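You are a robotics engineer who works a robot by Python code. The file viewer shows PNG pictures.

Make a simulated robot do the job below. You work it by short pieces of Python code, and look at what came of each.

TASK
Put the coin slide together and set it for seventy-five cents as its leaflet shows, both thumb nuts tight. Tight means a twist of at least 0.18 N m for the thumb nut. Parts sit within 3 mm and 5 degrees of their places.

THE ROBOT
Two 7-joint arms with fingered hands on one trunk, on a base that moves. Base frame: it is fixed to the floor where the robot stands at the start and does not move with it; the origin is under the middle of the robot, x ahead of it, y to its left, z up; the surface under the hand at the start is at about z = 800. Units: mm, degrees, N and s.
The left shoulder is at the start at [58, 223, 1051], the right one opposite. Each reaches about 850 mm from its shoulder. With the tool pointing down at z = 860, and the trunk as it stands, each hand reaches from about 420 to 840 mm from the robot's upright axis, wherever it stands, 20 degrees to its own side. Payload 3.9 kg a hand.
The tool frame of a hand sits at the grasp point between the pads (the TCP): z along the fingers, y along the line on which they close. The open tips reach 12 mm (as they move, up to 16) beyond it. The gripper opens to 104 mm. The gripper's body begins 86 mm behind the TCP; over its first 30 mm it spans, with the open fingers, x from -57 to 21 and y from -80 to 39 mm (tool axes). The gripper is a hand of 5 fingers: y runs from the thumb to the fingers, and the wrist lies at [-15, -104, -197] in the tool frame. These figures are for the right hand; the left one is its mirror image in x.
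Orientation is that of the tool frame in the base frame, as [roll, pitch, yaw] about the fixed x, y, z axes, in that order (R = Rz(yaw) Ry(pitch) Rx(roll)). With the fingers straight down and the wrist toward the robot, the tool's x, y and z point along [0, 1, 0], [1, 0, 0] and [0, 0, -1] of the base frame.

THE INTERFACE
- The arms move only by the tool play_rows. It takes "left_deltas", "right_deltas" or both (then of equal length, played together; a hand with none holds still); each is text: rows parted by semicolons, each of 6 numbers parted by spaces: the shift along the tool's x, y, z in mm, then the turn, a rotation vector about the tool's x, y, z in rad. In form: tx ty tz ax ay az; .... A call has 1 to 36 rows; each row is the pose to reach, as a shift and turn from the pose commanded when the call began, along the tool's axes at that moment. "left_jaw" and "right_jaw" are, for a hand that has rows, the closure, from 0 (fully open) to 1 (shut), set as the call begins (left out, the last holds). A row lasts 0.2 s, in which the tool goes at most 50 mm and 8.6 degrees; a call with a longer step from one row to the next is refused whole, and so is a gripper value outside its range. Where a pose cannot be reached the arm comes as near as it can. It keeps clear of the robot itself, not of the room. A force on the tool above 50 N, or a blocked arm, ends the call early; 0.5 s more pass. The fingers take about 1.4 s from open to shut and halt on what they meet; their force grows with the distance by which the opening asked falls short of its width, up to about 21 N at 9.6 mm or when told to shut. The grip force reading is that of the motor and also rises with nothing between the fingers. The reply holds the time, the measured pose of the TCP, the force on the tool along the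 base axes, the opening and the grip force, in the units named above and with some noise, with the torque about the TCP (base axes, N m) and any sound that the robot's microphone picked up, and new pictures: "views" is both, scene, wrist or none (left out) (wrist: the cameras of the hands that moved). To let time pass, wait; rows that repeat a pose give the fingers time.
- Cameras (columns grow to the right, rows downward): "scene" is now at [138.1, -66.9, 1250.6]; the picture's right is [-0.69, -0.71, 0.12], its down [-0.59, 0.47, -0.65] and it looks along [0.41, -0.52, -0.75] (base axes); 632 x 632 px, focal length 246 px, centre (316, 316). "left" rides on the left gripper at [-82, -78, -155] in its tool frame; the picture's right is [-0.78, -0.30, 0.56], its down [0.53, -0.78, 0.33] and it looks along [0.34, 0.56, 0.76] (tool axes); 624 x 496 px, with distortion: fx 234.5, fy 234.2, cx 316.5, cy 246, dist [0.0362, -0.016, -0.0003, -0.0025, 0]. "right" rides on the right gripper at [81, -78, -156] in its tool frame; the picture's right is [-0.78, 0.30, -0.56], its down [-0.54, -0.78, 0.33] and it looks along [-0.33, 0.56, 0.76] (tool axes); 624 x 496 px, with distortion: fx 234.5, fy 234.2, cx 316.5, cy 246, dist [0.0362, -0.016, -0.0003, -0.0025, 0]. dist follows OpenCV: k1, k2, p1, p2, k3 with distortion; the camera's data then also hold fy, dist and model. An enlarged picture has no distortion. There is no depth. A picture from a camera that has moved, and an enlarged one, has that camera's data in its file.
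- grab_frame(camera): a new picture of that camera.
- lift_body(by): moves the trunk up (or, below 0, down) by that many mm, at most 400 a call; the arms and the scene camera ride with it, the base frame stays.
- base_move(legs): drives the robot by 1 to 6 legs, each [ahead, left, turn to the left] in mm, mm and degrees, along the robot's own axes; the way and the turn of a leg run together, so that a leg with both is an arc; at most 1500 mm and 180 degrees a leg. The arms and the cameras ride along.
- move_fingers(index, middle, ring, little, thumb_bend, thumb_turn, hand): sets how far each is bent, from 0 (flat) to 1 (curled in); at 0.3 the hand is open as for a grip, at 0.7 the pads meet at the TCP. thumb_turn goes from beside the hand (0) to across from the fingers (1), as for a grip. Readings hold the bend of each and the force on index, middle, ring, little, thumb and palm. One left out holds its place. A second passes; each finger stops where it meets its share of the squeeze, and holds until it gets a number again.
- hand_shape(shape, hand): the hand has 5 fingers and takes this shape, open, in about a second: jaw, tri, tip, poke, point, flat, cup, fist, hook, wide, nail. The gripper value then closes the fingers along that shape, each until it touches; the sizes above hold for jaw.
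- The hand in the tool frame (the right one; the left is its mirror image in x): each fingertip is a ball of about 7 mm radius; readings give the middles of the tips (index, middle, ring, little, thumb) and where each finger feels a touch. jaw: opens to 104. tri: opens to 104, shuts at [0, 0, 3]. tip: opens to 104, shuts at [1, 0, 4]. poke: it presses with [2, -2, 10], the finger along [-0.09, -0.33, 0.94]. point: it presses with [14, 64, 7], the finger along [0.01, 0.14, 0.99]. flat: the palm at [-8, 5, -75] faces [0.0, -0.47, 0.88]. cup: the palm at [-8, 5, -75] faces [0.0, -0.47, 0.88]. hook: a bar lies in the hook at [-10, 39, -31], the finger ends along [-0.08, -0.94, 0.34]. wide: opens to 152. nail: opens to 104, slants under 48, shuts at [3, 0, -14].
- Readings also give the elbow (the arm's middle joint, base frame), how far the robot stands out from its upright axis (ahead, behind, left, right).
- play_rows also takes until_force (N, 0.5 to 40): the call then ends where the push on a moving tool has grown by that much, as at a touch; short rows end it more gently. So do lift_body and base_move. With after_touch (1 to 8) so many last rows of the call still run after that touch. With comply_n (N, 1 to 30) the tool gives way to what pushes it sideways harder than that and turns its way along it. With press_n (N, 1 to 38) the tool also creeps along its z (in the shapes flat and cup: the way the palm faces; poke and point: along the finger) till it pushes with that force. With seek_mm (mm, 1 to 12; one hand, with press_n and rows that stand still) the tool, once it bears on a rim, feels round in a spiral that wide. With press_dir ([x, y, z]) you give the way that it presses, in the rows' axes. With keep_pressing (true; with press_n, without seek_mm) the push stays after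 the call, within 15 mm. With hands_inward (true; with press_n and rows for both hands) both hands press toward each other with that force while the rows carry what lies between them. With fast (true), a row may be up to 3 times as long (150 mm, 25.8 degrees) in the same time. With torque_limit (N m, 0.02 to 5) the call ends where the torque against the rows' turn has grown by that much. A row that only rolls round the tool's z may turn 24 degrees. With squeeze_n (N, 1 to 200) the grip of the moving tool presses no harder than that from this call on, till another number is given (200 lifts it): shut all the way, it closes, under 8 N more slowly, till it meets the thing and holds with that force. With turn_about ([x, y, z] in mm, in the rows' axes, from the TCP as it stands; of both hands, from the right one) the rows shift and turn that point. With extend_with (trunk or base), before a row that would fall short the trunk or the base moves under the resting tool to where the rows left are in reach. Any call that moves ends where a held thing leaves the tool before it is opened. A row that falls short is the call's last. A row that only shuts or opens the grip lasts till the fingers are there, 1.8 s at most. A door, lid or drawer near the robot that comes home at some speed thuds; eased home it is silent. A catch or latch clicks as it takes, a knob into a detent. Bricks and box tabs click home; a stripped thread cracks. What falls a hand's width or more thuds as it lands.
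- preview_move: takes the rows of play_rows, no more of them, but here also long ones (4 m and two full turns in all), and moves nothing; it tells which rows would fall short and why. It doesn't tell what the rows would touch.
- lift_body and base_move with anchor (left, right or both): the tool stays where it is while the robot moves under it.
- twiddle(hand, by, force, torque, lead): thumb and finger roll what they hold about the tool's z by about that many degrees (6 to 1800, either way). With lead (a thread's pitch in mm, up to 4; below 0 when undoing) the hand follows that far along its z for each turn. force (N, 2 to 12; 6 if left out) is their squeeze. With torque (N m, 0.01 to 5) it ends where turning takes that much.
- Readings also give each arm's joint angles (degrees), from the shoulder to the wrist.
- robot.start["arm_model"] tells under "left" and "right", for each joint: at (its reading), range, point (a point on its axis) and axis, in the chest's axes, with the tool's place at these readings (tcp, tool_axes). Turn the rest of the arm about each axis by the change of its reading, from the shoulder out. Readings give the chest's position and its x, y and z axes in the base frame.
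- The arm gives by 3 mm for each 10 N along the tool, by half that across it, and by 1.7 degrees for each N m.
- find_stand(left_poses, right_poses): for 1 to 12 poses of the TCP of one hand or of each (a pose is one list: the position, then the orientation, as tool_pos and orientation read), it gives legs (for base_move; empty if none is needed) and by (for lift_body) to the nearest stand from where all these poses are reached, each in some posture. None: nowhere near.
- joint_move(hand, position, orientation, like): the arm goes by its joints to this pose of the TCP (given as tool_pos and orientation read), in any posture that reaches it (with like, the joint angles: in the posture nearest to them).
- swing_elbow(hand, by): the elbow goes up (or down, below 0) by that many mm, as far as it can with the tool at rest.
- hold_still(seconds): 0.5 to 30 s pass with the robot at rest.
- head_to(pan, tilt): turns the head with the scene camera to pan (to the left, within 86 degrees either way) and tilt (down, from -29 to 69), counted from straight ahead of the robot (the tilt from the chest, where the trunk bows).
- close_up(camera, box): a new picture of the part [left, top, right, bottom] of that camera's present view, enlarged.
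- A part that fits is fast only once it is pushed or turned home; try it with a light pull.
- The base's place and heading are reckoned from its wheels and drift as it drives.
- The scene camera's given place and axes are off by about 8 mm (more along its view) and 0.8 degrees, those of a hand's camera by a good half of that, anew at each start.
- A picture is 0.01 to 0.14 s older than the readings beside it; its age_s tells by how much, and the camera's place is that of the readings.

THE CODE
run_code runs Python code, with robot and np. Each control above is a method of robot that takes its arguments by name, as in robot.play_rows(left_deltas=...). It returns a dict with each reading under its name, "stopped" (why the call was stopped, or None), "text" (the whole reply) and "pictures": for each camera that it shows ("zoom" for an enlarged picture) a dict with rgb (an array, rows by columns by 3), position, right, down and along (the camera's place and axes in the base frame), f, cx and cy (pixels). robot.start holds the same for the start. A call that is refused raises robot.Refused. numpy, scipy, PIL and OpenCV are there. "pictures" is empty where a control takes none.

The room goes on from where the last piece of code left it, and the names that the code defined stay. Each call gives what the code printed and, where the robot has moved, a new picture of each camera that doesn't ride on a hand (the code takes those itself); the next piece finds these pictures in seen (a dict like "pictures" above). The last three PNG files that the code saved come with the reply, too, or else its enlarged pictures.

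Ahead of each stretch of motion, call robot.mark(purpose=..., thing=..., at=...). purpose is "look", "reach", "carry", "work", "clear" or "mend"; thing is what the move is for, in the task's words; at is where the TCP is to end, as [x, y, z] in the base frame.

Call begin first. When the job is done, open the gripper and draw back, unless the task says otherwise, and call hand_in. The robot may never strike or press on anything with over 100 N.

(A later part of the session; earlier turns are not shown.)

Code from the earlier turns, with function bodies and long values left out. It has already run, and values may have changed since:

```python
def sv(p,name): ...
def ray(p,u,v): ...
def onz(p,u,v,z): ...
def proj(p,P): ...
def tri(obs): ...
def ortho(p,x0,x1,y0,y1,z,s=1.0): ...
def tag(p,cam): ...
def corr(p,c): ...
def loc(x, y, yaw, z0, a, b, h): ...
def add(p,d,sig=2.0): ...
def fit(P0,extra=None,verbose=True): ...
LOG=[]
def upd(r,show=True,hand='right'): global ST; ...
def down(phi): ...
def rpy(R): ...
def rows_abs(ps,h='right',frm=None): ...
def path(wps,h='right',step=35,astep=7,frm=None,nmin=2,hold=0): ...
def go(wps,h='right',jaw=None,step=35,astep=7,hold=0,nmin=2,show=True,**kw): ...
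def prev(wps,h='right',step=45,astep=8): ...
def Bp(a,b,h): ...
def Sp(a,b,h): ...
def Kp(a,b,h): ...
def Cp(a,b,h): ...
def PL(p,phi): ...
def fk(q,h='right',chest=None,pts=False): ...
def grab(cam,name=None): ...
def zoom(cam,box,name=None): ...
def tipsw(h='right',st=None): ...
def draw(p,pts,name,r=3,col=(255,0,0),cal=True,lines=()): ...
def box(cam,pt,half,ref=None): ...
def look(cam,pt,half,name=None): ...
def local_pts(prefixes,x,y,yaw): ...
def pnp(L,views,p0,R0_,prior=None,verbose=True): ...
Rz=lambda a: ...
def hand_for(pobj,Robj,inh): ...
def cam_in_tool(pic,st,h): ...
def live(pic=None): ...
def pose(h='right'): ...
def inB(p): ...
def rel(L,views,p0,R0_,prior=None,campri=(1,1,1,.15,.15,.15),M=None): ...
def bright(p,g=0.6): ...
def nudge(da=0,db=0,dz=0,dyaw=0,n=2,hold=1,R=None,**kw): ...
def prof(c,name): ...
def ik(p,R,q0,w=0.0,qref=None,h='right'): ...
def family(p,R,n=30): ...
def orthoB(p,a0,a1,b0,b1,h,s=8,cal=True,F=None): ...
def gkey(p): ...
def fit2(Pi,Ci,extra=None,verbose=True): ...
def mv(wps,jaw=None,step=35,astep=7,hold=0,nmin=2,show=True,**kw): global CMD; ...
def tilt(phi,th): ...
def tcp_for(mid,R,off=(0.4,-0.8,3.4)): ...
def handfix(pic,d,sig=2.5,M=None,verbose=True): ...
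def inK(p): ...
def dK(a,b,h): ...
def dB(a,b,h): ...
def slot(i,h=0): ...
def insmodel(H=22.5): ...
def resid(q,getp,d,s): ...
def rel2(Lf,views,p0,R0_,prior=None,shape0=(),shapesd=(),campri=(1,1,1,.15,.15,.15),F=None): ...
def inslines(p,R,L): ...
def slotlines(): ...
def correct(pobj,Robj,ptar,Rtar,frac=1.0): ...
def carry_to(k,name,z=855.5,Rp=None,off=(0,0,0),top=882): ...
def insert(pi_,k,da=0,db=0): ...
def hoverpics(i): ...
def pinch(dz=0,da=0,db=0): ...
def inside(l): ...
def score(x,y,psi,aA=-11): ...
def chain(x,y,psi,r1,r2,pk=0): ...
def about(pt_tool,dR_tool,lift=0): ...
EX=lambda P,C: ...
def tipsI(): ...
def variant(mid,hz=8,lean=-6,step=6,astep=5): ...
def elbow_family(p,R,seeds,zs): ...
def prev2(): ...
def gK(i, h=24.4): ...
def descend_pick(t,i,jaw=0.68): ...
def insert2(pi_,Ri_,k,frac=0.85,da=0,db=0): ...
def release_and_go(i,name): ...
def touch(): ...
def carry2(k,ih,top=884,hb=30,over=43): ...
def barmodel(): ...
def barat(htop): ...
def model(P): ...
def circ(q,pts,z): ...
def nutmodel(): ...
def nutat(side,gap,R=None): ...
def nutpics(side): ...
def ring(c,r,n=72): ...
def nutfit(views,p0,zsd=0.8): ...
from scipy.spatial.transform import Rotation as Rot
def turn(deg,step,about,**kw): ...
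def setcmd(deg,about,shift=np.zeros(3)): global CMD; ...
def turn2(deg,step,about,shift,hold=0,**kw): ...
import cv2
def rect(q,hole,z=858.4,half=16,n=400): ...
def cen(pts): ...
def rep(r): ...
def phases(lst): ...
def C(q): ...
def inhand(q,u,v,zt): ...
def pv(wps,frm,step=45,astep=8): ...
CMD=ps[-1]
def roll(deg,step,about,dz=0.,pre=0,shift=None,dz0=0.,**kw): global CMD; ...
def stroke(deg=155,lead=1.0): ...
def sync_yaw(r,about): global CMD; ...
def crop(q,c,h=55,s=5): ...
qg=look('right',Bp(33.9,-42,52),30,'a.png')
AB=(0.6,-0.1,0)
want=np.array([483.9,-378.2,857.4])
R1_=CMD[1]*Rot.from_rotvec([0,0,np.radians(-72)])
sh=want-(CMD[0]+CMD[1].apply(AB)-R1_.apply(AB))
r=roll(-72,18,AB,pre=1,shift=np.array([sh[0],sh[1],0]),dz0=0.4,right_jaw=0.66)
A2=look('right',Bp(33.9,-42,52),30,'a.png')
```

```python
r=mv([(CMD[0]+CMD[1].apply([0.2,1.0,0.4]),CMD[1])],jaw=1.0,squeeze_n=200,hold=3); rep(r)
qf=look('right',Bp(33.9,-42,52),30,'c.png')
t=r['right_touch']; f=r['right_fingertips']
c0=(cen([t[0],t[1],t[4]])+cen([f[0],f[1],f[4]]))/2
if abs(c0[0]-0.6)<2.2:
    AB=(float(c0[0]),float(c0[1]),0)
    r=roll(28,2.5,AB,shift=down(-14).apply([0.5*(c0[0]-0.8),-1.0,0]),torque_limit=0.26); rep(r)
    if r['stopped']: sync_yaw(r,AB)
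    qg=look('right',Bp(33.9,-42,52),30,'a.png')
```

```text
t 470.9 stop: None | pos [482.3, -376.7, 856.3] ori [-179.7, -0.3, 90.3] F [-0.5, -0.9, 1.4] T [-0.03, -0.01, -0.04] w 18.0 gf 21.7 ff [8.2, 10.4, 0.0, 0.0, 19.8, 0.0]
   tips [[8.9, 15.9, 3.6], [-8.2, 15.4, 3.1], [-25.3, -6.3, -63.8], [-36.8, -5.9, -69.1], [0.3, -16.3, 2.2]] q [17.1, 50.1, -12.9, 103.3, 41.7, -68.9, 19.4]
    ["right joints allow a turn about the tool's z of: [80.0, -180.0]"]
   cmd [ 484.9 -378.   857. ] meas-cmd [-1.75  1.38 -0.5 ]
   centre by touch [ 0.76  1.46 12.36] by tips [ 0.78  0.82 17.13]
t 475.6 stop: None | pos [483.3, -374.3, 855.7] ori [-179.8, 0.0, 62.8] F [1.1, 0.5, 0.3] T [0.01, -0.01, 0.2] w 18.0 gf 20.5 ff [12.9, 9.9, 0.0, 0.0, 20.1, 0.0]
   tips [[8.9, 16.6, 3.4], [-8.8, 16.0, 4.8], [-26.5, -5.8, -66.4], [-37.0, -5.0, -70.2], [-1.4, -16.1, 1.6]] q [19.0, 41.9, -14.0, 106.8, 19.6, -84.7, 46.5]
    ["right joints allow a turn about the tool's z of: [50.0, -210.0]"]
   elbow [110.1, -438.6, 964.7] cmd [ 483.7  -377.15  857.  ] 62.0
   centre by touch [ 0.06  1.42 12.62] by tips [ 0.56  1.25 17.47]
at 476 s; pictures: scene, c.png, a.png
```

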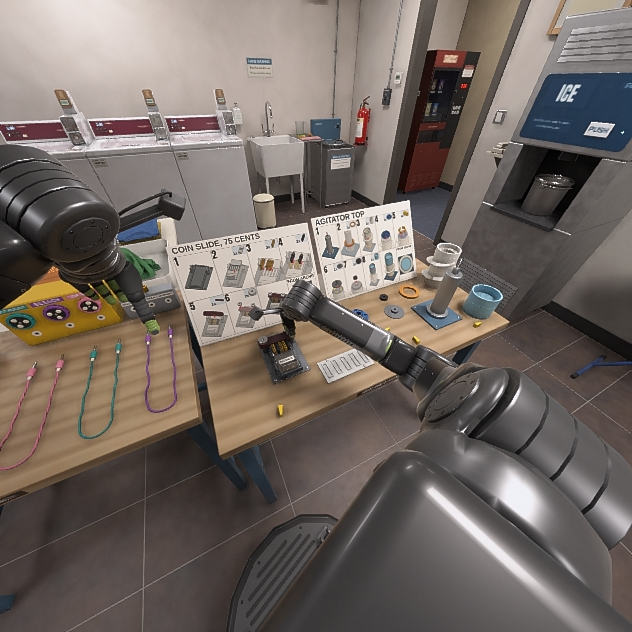

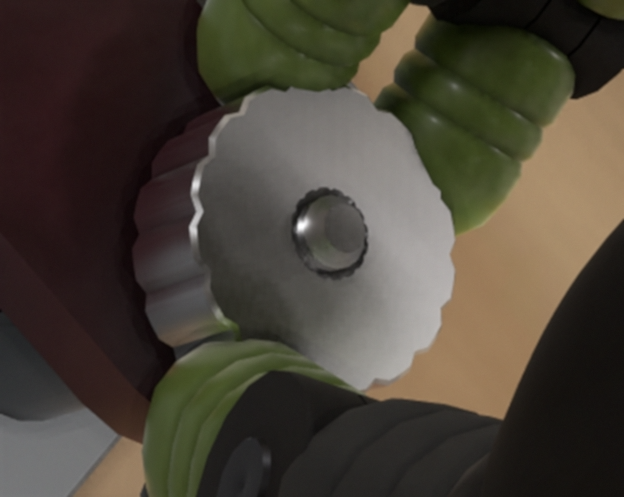

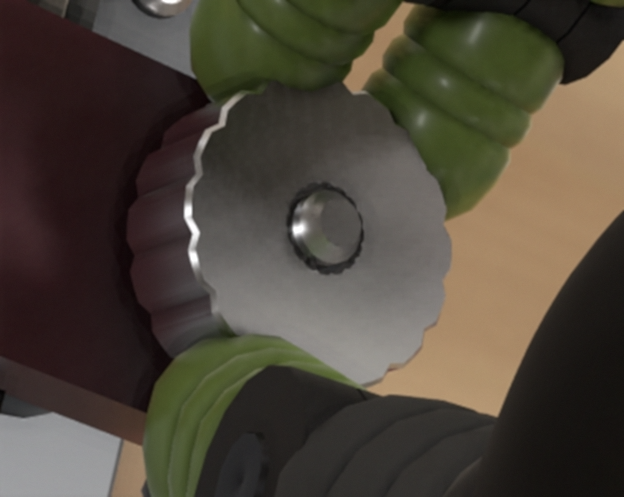

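```python
r=turn2(18,2.0,(0.4,1.4,0),CMD[1].apply([-0.3,-4.0,0]),torque_limit=0.13); rep(r)
if r['stopped']: sync_yaw(r,AB)
qh2=look('right',Bp(33.9,-42,52),30,'a.png')
```

```text
t 478.3 stop: None | pos [481.2, -373.8, 856.8] ori [179.8, -0.3, 45.0] F [9.2, -1.1, 0.0] T [-0.02, -0.05, 0.29] w 18.2 gf 21.2 ff [17.3, 10.6, 0.1, 0.1, 16.5, 0.0]
   tips [[9.2, 17.9, 3.5], [-10.2, 18.1, 4.3], [-26.5, -5.8, -66.4], [-37.0, -5.0, -70.2], [0.3, -14.7, 2.7]] q [21.7, 36.0, -15.4, 106.3, 8.1, -96.2, 59.9]
    ["right joints allow a turn about the tool's z of: [30.0, -230.0]"]
   touch [[6.7, 14.5, 3.9], [-7.4, 15.0, 3.9], None, None, [0.6, -8.8, 2.0]] meanF None []
   centre by touch [-0.73  4.   12.87] by tips [-0.65  3.08 17.8 ]
at 478 s; pictures: scene, a.png
```

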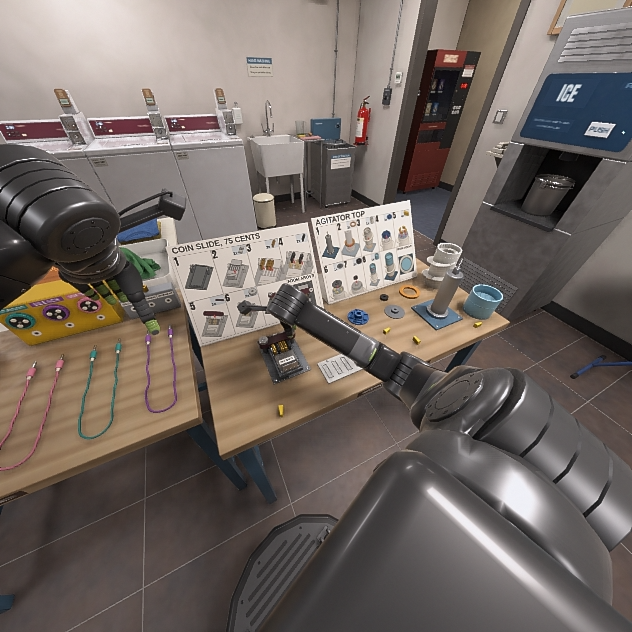

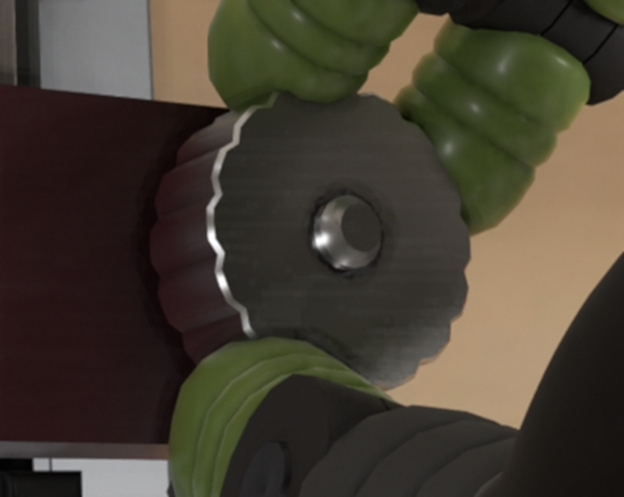

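```python
p0=CMD[0]+CMD[1].apply([0,3.0,0])
back=np.array([385,-440,985.])
robot.mark(purpose="clear", thing="right thumb nut", at=[float(x) for x in back])
ps=[(p0,CMD[1])]*2+[(p0+[0,0,6],CMD[1]),(p0+[0,0,18],CMD[1]),(p0+[0,0,34],CMD[1])]
r=upd(robot.play_rows(right_deltas=rows_abs(ps,frm=CMD),right_jaw=0.6)); CMD=ps[-1]
r=mv([(CMD[0]+[-15,-8,40],down(-30)),(back,down(5))],jaw=0.0,step=32)
F1=look('scene',Bp(0,0,30),60,'a.png')
F2=look('left',Bp(10,0,35),95,'b.png')
F3=look('right',Bp(10,0,35),95,'c.png')
```

```text
t 479.8 stop: None | pos [481.1, -376.4, 890.2] ori [-179.8, -0.1, 44.4] F [-0.3, 0.0, -0.2] T [0.02, -0.02, -0.03] w 40.9 gf 0.0 ff [0.0, 0.0, 0.0, 0.0, 0.0, 0.0]
   tips [[9.2, 28.4, 3.9], [-8.8, 27.5, 4.8], [-25.2, -7.3, -57.1], [-36.0, -7.9, -63.2], [-0.9, -29.3, 2.9]] q [25.1, 36.5, -14.2, 108.1, 9.9, -101.5, 58.1]
    ["right joints allow a turn about the tool's z of: [20.0, -230.0]"]
t 482.1 stop: None | pos [383.9, -438.4, 986.6] ori [-180.0, -0.2, 95.3] F [0.3, 0.4, -0.1] T [0.05, -0.01, 0.04] w 99.1 gf 0.1 ff [0.0, 0.0, 0.0, 0.0, 0.0, 0.0]
   tips [[9.3, 59.0, 3.0], [-8.7, 59.2, 4.0], [-25.0, -6.6, -54.9], [-36.3, -8.5, -61.8], [-0.1, -59.4, 1.3]] q [-1.0, 56.6, 26.2, 118.9, 62.4, -86.9, 6.6]
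    ["right joints allow a turn about the tool's z of: [70.0, -190.0]"]
   cmd [ 385. -440.  985.] meas-cmd [-0.21  0.79  1.35]
at 482 s; pictures: scene, a.png, b.png, c.png
```

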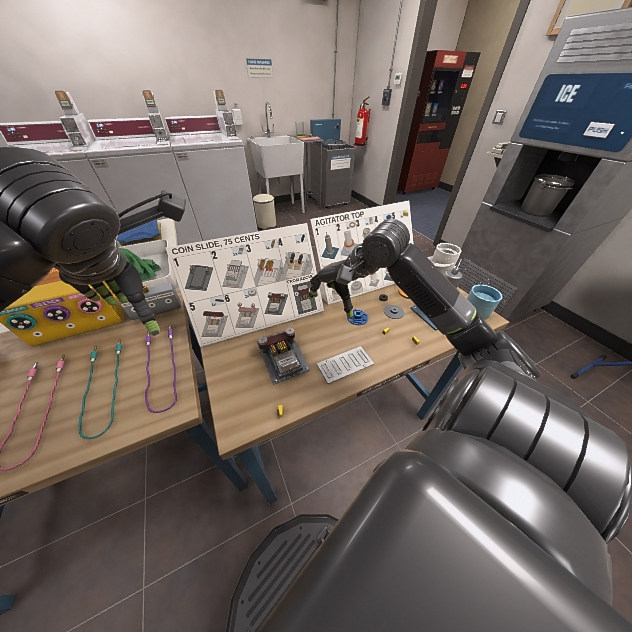

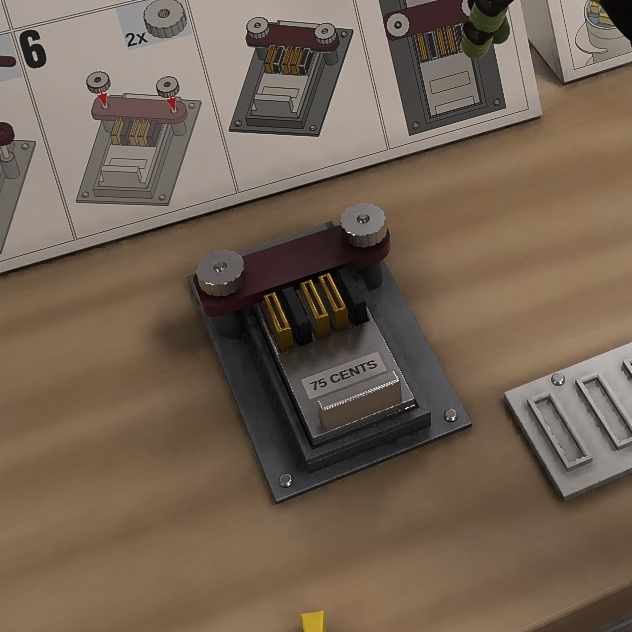

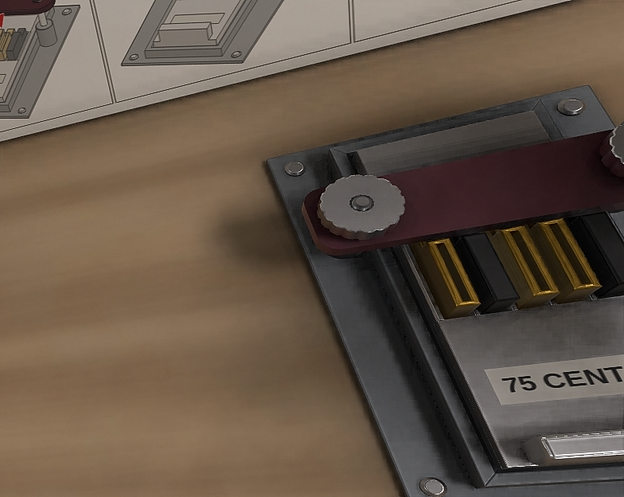

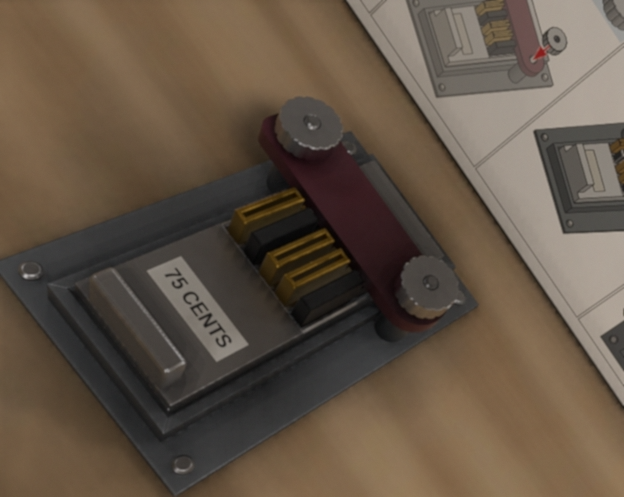

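```python
G=zoom('right',[150,40,450,280]); 
H=look('right',Bp(25,0,42),62)
L_=zoom('scene',[255,275,325,325])
sv(bright(G,0.75),'a.png'); sv(bright(H,0.6),'b.png')
# nut heights, and left nut's knurl phase now against just after tightening
for s,nm in ((1,'left'),(-1,'right')):
    print(nm, proj(C(H),Bp(33.9,42*s,56.1)), proj(C(F1),Bp(33.9,42*s,56.1)))
def rectw(q,c,half=16,n=300):
    g=np.linspace(-half,half,n); X,Y=np.meshgrid(g,g)
    uv=proj(q,np.stack([c[0]-Y.ravel(),c[1]-X.ravel(),np.full(n*n,c[2])],1)).astype(np.float32)
    return cv2.remap(np.ascontiguousarray(q['rgb']),uv[:,0].reshape(n,n),uv[:,1].reshape(n,n),cv2.INTER_CUBIC)
a=robot.start['pictures']['scene']['rgb'] if 'pictures' in robot.start else None
W=zoom('scene',[230,230,520,440]); sv(W,'c.png')
print([ (l.get('time_s'),[x for x in l['text'].split('\n') if 'sound' in x.lower() or 'heard' in x.lower() or 'crack' in x.lower()]) for l in LOG if any(k in l['text'].lower() for k in ('sound','heard','crack'))])
```

```text
left [[255.6   88.36]] [[219.39 267.61]]
right [[438.51 336.09]] [[362.61 220.04]]
[]
at 482 s; pictures: a.png, b.png, c.png
```

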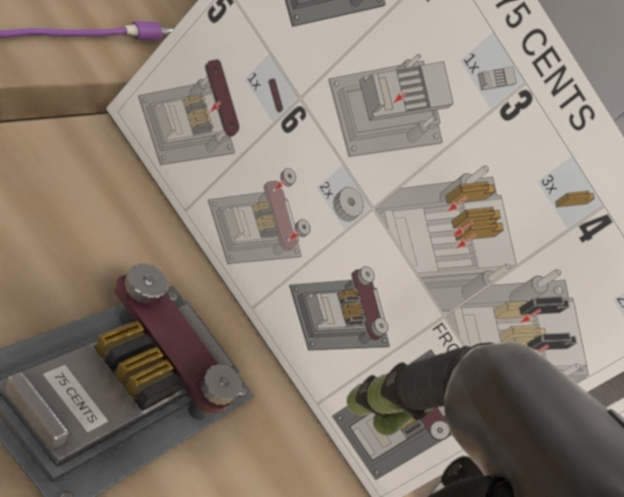

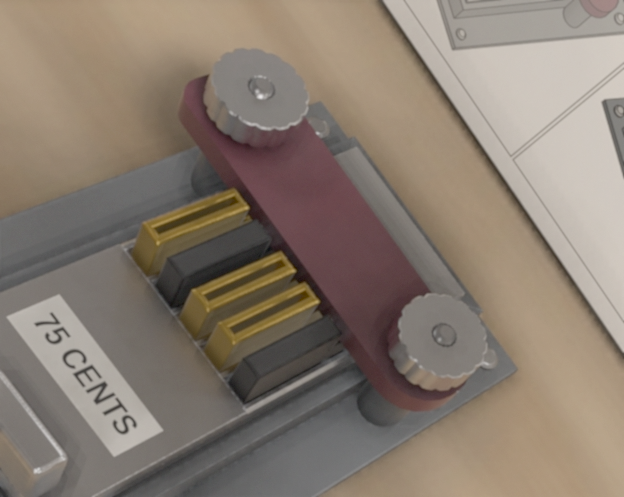

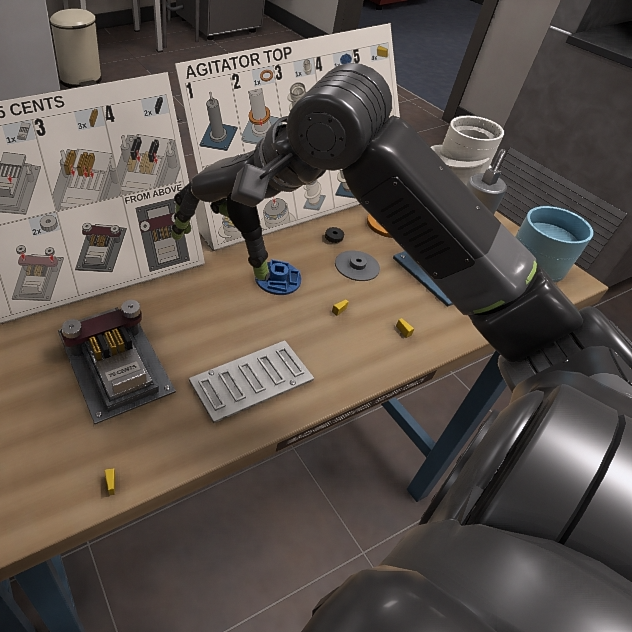

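Request:
hand_in()

```text
Handed in.
```

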